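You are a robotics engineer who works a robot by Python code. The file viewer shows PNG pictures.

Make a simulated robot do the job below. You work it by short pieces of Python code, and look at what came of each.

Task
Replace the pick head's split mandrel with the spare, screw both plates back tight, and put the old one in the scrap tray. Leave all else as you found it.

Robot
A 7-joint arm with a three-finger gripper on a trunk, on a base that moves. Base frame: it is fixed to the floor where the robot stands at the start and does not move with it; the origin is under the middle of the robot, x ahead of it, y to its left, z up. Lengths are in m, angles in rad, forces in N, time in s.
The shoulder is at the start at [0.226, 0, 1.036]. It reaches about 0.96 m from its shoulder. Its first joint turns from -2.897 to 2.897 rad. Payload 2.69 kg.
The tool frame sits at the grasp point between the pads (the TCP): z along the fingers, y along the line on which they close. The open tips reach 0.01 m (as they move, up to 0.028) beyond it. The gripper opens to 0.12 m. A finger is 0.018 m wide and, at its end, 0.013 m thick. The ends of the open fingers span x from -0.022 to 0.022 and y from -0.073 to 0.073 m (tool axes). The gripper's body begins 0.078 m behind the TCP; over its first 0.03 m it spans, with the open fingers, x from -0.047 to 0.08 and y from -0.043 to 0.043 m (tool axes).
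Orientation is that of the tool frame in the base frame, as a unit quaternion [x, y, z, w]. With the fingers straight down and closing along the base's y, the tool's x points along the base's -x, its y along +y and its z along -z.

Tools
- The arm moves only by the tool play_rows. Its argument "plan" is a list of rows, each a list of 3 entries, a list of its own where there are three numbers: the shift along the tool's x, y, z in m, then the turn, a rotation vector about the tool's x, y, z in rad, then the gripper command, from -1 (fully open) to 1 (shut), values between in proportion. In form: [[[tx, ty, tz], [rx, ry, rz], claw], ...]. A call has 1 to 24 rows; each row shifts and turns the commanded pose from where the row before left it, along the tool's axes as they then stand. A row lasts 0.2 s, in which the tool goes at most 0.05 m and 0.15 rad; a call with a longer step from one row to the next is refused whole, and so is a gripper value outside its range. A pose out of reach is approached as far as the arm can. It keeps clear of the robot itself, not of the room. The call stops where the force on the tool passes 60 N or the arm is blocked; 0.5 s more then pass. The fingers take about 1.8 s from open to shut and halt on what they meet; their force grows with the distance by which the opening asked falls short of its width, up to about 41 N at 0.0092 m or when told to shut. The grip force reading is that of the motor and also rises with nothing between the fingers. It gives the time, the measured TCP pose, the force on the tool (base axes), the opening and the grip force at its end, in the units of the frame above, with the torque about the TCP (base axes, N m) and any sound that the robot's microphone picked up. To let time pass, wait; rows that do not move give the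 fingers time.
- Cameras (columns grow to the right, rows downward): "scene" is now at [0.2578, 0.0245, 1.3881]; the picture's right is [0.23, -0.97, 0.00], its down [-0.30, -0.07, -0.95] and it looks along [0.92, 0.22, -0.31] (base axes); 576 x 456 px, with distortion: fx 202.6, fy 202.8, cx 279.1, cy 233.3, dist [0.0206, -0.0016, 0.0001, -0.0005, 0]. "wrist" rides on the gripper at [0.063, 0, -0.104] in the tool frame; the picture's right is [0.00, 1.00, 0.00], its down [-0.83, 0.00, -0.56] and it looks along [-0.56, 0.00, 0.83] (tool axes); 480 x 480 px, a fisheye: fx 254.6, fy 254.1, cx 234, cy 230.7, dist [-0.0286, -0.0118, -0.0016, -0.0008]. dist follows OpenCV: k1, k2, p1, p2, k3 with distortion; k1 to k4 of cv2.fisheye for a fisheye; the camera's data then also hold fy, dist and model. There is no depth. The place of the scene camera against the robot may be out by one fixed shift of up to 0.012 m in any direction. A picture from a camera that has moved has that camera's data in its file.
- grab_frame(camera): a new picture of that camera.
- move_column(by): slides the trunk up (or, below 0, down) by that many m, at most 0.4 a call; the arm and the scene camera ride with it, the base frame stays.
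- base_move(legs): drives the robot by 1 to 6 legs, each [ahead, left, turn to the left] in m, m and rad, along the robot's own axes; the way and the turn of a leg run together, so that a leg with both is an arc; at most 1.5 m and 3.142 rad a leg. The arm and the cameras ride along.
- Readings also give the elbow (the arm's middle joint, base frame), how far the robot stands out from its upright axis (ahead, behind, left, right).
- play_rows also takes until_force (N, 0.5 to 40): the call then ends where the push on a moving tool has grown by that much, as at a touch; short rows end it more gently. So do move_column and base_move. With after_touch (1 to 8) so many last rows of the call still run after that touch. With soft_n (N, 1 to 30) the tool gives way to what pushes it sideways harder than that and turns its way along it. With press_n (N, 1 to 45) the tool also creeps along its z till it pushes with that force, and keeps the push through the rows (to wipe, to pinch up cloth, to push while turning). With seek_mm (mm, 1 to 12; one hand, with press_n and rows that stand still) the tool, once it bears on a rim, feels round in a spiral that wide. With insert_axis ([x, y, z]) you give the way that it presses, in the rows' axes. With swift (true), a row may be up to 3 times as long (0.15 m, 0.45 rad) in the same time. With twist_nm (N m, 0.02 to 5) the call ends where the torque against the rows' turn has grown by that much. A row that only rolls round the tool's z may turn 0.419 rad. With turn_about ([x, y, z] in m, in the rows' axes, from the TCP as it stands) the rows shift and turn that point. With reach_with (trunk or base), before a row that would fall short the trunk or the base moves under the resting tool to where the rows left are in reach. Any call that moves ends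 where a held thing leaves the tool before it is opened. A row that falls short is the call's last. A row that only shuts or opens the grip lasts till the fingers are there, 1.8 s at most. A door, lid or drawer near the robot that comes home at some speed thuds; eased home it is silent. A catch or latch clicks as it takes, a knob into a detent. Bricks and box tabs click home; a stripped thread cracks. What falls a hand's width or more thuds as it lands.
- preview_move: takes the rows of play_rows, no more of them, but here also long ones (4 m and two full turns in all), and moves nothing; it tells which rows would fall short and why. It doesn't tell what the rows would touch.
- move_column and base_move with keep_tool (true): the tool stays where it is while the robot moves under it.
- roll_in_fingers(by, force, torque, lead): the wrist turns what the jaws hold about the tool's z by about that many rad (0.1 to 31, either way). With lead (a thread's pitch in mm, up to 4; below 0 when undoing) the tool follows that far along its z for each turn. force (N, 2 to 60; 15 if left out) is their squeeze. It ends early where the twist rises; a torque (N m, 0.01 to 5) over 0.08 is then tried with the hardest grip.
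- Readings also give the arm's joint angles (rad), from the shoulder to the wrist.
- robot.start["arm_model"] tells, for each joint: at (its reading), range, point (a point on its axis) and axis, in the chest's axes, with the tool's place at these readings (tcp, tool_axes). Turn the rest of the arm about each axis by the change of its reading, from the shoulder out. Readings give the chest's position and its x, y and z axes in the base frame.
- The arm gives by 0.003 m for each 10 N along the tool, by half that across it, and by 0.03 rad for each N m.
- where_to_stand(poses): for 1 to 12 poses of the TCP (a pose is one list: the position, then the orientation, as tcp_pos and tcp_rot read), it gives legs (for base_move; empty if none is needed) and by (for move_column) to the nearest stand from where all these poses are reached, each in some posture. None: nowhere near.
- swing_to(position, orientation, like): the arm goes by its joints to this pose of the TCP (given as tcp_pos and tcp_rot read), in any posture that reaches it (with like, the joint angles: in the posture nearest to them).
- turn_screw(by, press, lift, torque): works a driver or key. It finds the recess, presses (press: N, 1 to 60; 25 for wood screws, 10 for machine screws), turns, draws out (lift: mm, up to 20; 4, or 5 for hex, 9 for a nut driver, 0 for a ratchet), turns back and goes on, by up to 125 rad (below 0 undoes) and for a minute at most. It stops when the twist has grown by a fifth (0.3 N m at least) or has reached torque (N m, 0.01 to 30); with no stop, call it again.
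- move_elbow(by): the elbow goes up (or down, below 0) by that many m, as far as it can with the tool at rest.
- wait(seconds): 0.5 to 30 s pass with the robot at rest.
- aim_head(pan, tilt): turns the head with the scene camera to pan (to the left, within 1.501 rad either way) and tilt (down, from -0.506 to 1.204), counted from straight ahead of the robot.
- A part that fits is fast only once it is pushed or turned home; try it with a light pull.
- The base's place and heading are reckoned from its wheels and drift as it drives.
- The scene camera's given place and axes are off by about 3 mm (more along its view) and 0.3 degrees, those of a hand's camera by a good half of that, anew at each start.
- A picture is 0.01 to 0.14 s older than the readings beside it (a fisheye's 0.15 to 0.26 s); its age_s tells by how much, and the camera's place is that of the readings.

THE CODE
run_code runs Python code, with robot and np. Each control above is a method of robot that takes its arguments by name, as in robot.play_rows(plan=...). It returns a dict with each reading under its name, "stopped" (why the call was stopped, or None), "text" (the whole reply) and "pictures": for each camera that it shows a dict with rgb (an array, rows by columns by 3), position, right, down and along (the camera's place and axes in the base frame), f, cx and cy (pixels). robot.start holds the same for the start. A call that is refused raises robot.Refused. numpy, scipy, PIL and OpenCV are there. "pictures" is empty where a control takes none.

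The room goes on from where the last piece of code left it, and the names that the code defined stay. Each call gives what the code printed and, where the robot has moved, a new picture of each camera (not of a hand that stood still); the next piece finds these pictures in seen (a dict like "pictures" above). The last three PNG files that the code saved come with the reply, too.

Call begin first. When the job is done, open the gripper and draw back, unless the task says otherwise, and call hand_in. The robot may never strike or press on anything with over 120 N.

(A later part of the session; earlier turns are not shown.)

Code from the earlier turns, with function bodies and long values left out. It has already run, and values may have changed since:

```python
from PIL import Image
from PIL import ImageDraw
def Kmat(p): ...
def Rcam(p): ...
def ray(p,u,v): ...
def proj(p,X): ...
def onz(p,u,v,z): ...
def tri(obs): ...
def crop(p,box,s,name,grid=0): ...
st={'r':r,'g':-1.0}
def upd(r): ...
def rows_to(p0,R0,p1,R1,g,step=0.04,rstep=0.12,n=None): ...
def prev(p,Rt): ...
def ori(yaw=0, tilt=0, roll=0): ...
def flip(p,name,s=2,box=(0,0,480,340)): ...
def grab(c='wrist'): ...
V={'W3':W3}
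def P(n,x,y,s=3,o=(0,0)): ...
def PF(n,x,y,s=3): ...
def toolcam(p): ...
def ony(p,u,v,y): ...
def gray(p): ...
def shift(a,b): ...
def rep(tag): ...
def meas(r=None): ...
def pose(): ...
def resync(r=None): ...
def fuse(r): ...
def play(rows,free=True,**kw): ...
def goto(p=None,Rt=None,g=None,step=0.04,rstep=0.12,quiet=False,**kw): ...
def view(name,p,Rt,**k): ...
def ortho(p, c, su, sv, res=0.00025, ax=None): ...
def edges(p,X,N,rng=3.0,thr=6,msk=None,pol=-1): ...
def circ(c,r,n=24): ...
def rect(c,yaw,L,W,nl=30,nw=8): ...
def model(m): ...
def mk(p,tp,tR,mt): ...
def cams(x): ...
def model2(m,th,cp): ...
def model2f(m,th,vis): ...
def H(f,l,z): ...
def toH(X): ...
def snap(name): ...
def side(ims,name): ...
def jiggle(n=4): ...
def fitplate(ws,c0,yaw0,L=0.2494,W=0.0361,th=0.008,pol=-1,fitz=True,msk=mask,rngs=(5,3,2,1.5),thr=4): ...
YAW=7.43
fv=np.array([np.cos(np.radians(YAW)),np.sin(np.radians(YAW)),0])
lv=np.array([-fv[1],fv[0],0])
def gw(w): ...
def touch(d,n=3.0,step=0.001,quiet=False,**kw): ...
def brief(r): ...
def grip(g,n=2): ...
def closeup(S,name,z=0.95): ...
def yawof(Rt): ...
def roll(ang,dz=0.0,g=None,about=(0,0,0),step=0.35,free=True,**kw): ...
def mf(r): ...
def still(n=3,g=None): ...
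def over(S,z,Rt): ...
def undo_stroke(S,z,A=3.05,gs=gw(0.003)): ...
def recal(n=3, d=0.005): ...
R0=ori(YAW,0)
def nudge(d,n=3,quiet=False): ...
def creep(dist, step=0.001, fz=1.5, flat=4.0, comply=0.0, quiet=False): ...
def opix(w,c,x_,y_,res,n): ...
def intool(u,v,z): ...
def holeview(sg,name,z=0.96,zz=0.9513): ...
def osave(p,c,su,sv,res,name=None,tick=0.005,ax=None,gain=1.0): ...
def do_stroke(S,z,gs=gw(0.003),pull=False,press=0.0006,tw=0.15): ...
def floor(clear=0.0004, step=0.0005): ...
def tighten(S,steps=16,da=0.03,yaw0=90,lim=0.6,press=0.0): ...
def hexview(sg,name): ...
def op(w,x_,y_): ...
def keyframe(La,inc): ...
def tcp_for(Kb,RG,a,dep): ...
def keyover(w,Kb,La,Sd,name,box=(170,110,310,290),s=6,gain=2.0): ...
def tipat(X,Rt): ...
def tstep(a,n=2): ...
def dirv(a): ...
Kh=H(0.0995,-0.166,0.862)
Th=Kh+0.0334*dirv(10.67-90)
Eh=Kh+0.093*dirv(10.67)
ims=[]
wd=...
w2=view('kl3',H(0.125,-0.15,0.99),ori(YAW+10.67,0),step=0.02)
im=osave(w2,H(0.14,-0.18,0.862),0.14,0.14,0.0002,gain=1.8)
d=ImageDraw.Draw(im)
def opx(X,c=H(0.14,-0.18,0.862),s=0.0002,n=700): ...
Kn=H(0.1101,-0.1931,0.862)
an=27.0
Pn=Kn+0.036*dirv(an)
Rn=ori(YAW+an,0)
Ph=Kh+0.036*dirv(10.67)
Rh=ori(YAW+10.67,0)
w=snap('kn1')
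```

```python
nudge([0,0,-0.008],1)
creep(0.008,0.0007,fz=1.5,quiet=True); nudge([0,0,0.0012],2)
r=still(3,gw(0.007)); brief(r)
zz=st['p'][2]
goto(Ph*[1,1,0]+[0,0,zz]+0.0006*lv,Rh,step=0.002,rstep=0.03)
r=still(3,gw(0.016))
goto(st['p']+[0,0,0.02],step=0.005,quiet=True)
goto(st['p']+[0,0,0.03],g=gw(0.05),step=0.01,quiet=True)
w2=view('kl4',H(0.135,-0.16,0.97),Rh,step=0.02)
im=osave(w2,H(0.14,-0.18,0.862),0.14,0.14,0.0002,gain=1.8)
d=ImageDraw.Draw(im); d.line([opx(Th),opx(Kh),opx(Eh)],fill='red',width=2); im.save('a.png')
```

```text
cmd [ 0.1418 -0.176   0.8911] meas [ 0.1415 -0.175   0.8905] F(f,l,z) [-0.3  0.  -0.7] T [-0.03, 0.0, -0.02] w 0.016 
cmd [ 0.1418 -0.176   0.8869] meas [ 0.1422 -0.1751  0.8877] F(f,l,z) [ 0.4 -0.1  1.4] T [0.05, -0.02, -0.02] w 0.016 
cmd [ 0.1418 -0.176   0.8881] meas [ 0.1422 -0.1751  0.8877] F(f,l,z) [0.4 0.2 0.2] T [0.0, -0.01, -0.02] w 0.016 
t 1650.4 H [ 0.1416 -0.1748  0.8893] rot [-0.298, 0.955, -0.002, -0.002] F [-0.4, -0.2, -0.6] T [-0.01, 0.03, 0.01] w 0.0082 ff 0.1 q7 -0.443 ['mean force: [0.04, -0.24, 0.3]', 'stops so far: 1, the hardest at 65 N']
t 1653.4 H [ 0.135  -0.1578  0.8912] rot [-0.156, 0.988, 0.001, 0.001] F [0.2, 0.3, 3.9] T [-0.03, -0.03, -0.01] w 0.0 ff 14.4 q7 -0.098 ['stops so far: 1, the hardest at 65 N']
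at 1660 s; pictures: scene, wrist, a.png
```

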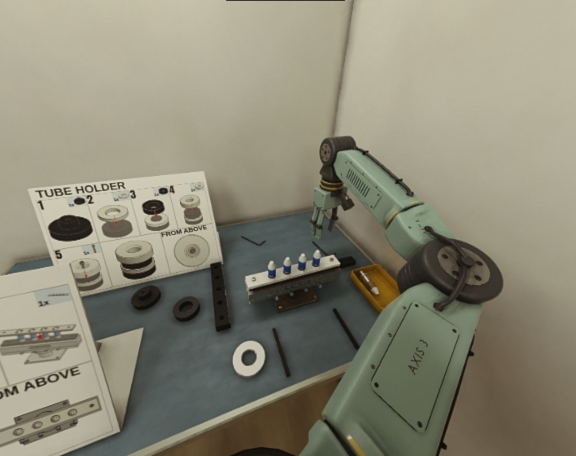

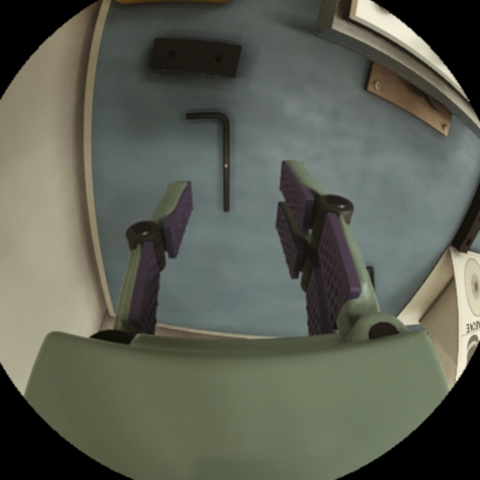

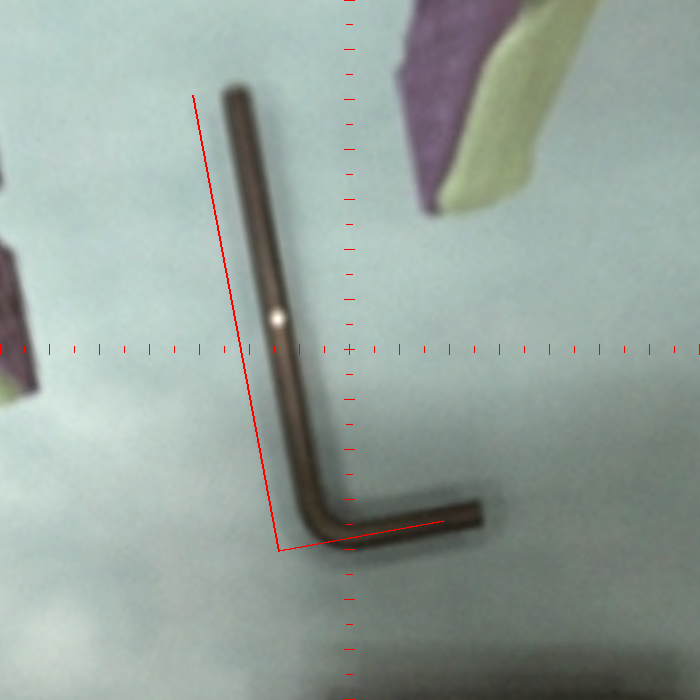

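```python
goto(H(0.12,-0.15,1.08),g=-1.0,step=0.025,quiet=True)
w1=view('f1',H(0.05,0.0,1.07),R0,step=0.025)
w2=view('f2',H(-0.02,-0.17,1.05),R0,step=0.025)
goto(H(-0.06,-0.05,1.08),R0,step=0.025,quiet=True)
r=upd(robot.base_move(legs=[[-0.14,0,0]])); resync(r); recal(2)
print(toH(st['p']))
Image.fromarray(w1['rgb']).resize((960,960),Image.BICUBIC).save('a.png')
Image.fromarray(w2['rgb']).resize((960,960),Image.BICUBIC).save('b.png')
print(list(V.keys())[:30])
```

```text
[-0.1975 -0.0351  1.079 ]
['W3', 'a', 'b', 'c', 'd', 'k0', 'k1', 'k2', 'k3', 'k4', 'k5', 'k6', 'k7', 'k8', 'k9', 'sl', 'key', 'm1', 'm2', 'm3', 'm4', 's1', 's2', 'g0', 'g1', 'c1', 'r1', 'r2', 'r3', 'r4']
at 1671 s; pictures: scene, wrist, a.png, b.png
```

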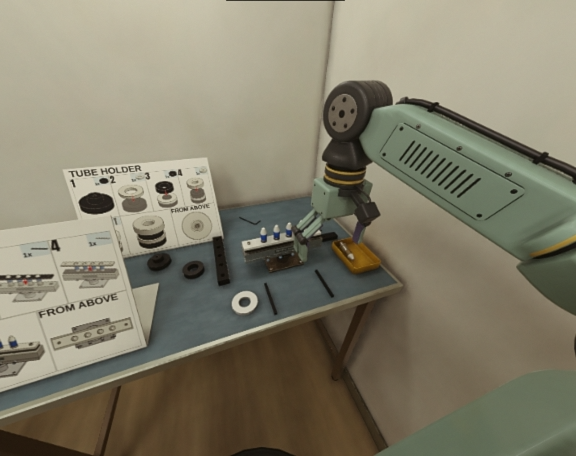

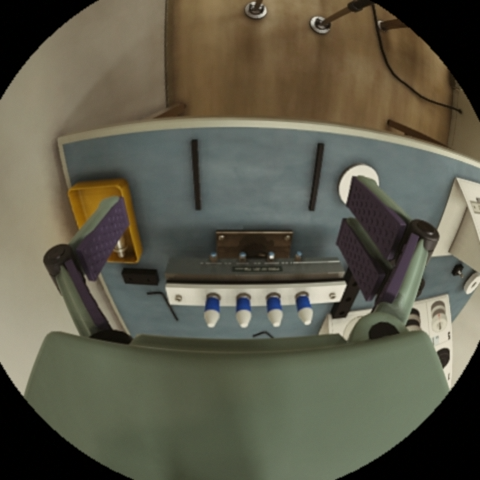

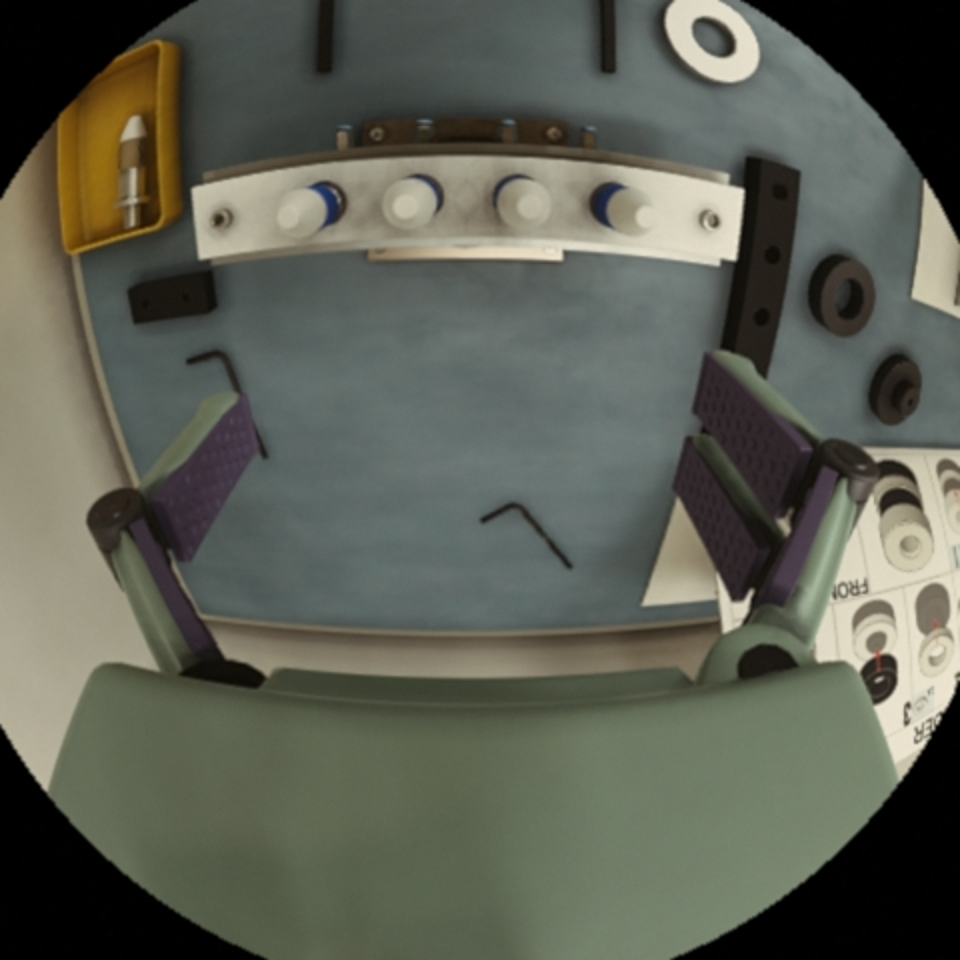

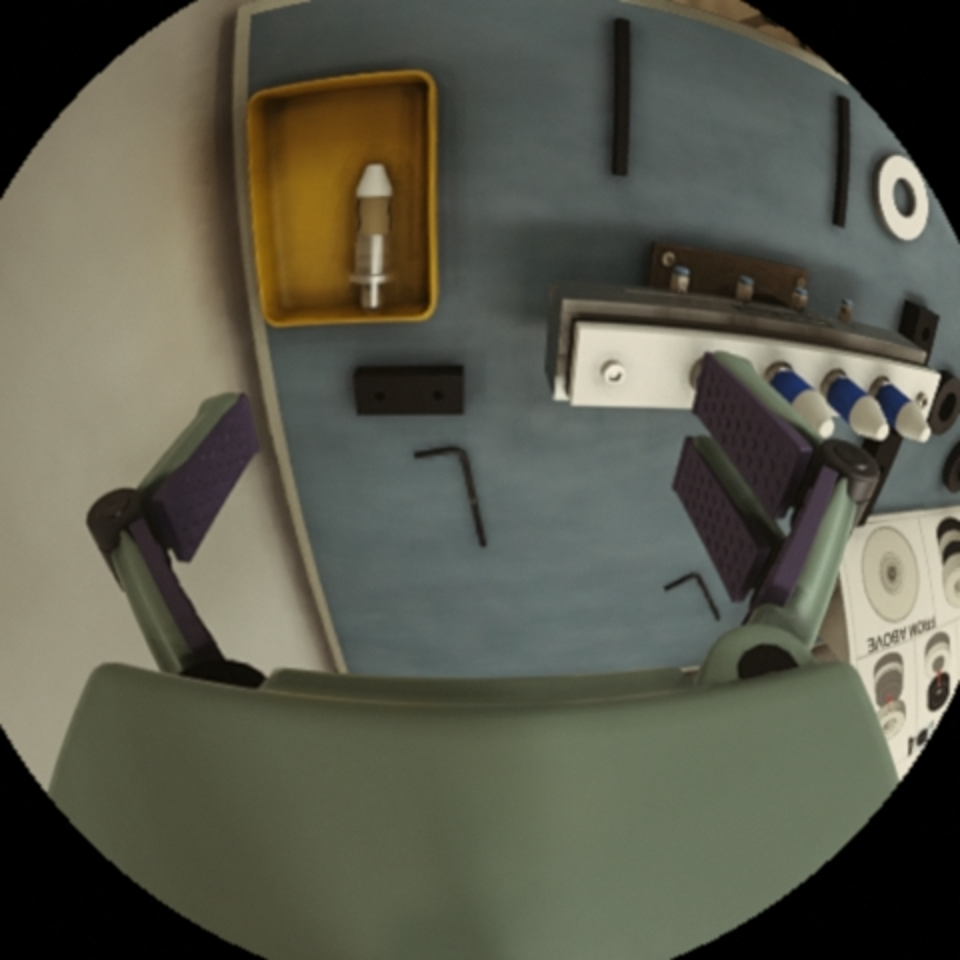

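```python
Rv=ori(YAW,40); print(Rv.as_matrix())
prev(H(-0.11,0,0.96),Rv)
w=view('f3',H(-0.11,0,0.96),Rv,step=0.02)
u,v=proj(w,H(0,0,0.96)); print(u,v)
crop(w,(int(u)-150,int(v)-75,int(u)+150,int(v)+65),5,'a.png')
goto(H(-0.25,-0.02,1.12),R0,g=-1.0,step=0.025)
S=grab('scene'); side([Image.fromarray(robot.start['pictures']['scene']['rgb']).resize((864,684)),Image.fromarray(S['rgb']).resize((864,684))],'b.png')
```

```text
[[-0.7596 -0.1293  0.6374]
 [-0.0991  0.9916  0.0831]
 [-0.6428  0.     -0.766 ]]
every row is in reach
234.08022988581172 258.0363757393237
t 1676.2 H [-0.2494 -0.0195  1.1215] rot [-0.067, 0.998, 0.001, 0.001] F [-0.4, 0.1, -1.5] T [0.02, 0.0, 0.01] w 0.1195 ff 0.0 q7 0.452 ['stops so far: 1, the hardest at 65 N']
at 1676 s; pictures: scene, wrist, a.png, b.png
```

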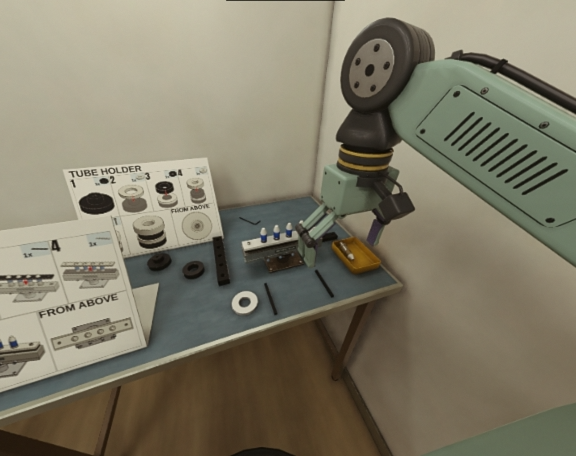

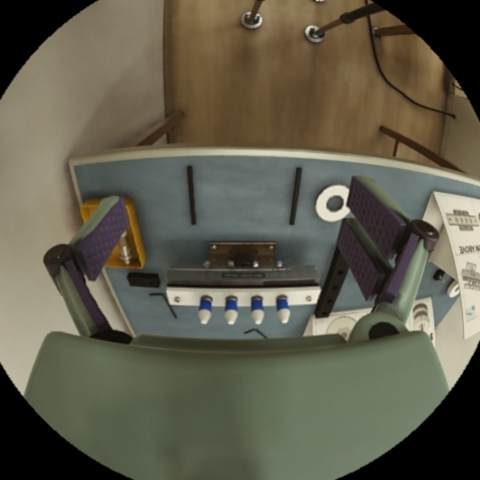

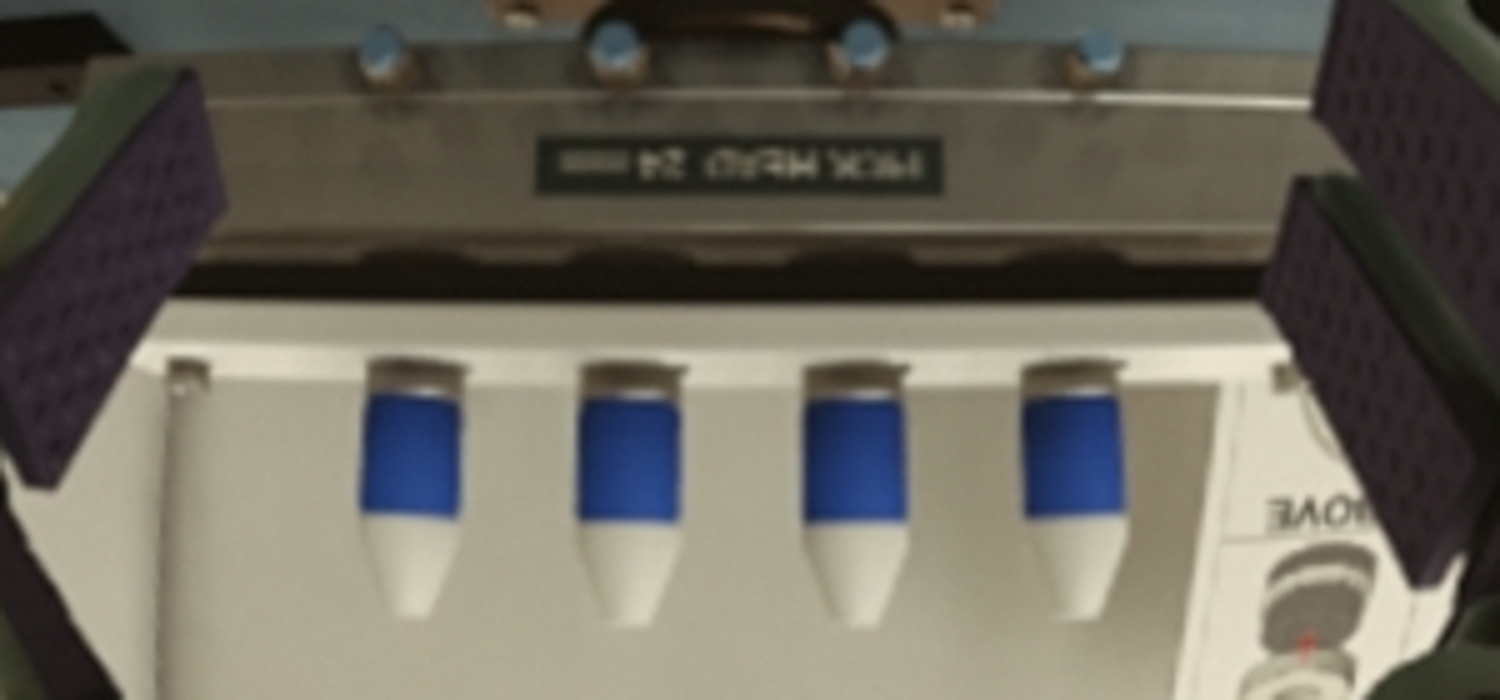

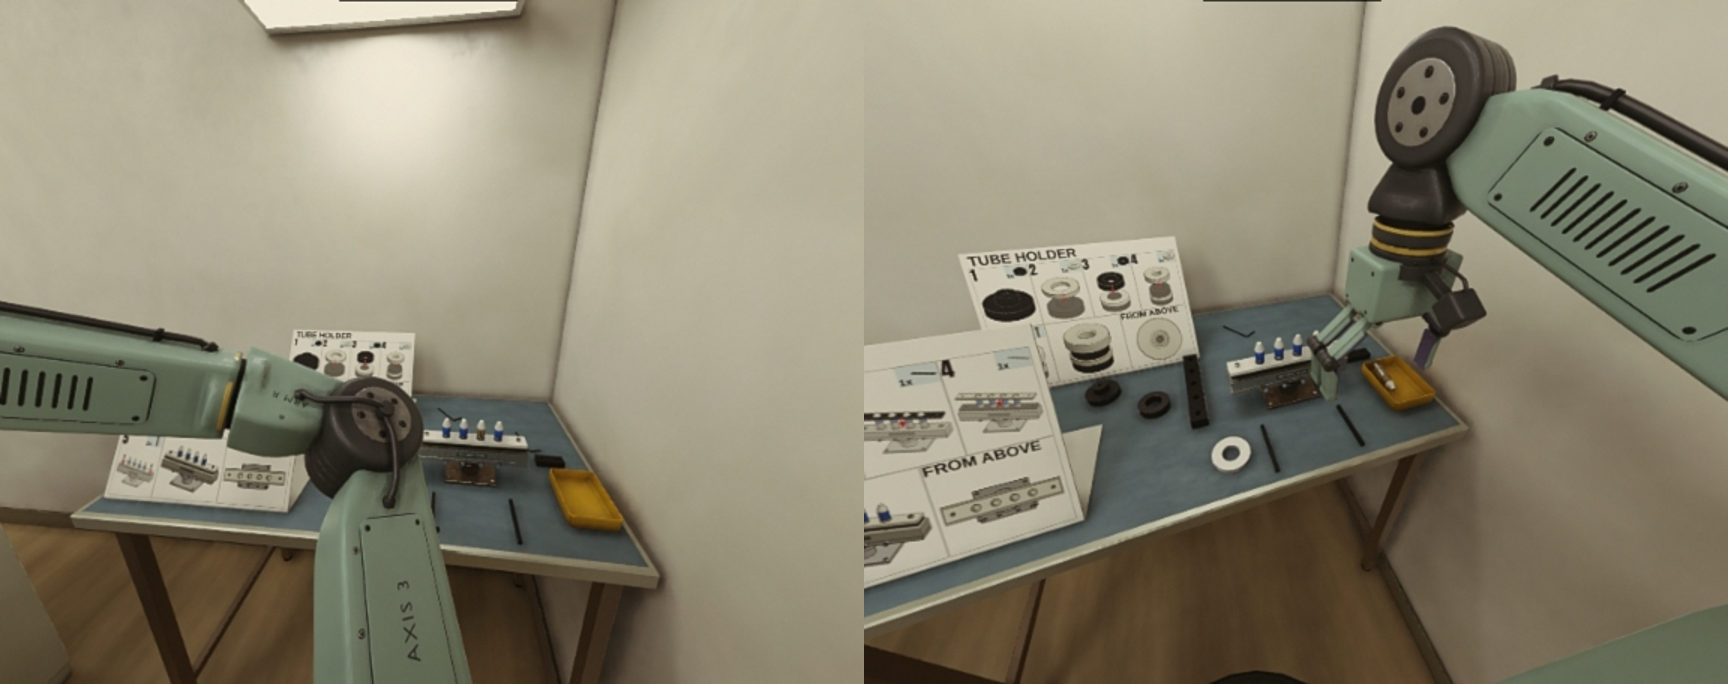

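Request:
hand_in()

```text
Handed in.
```

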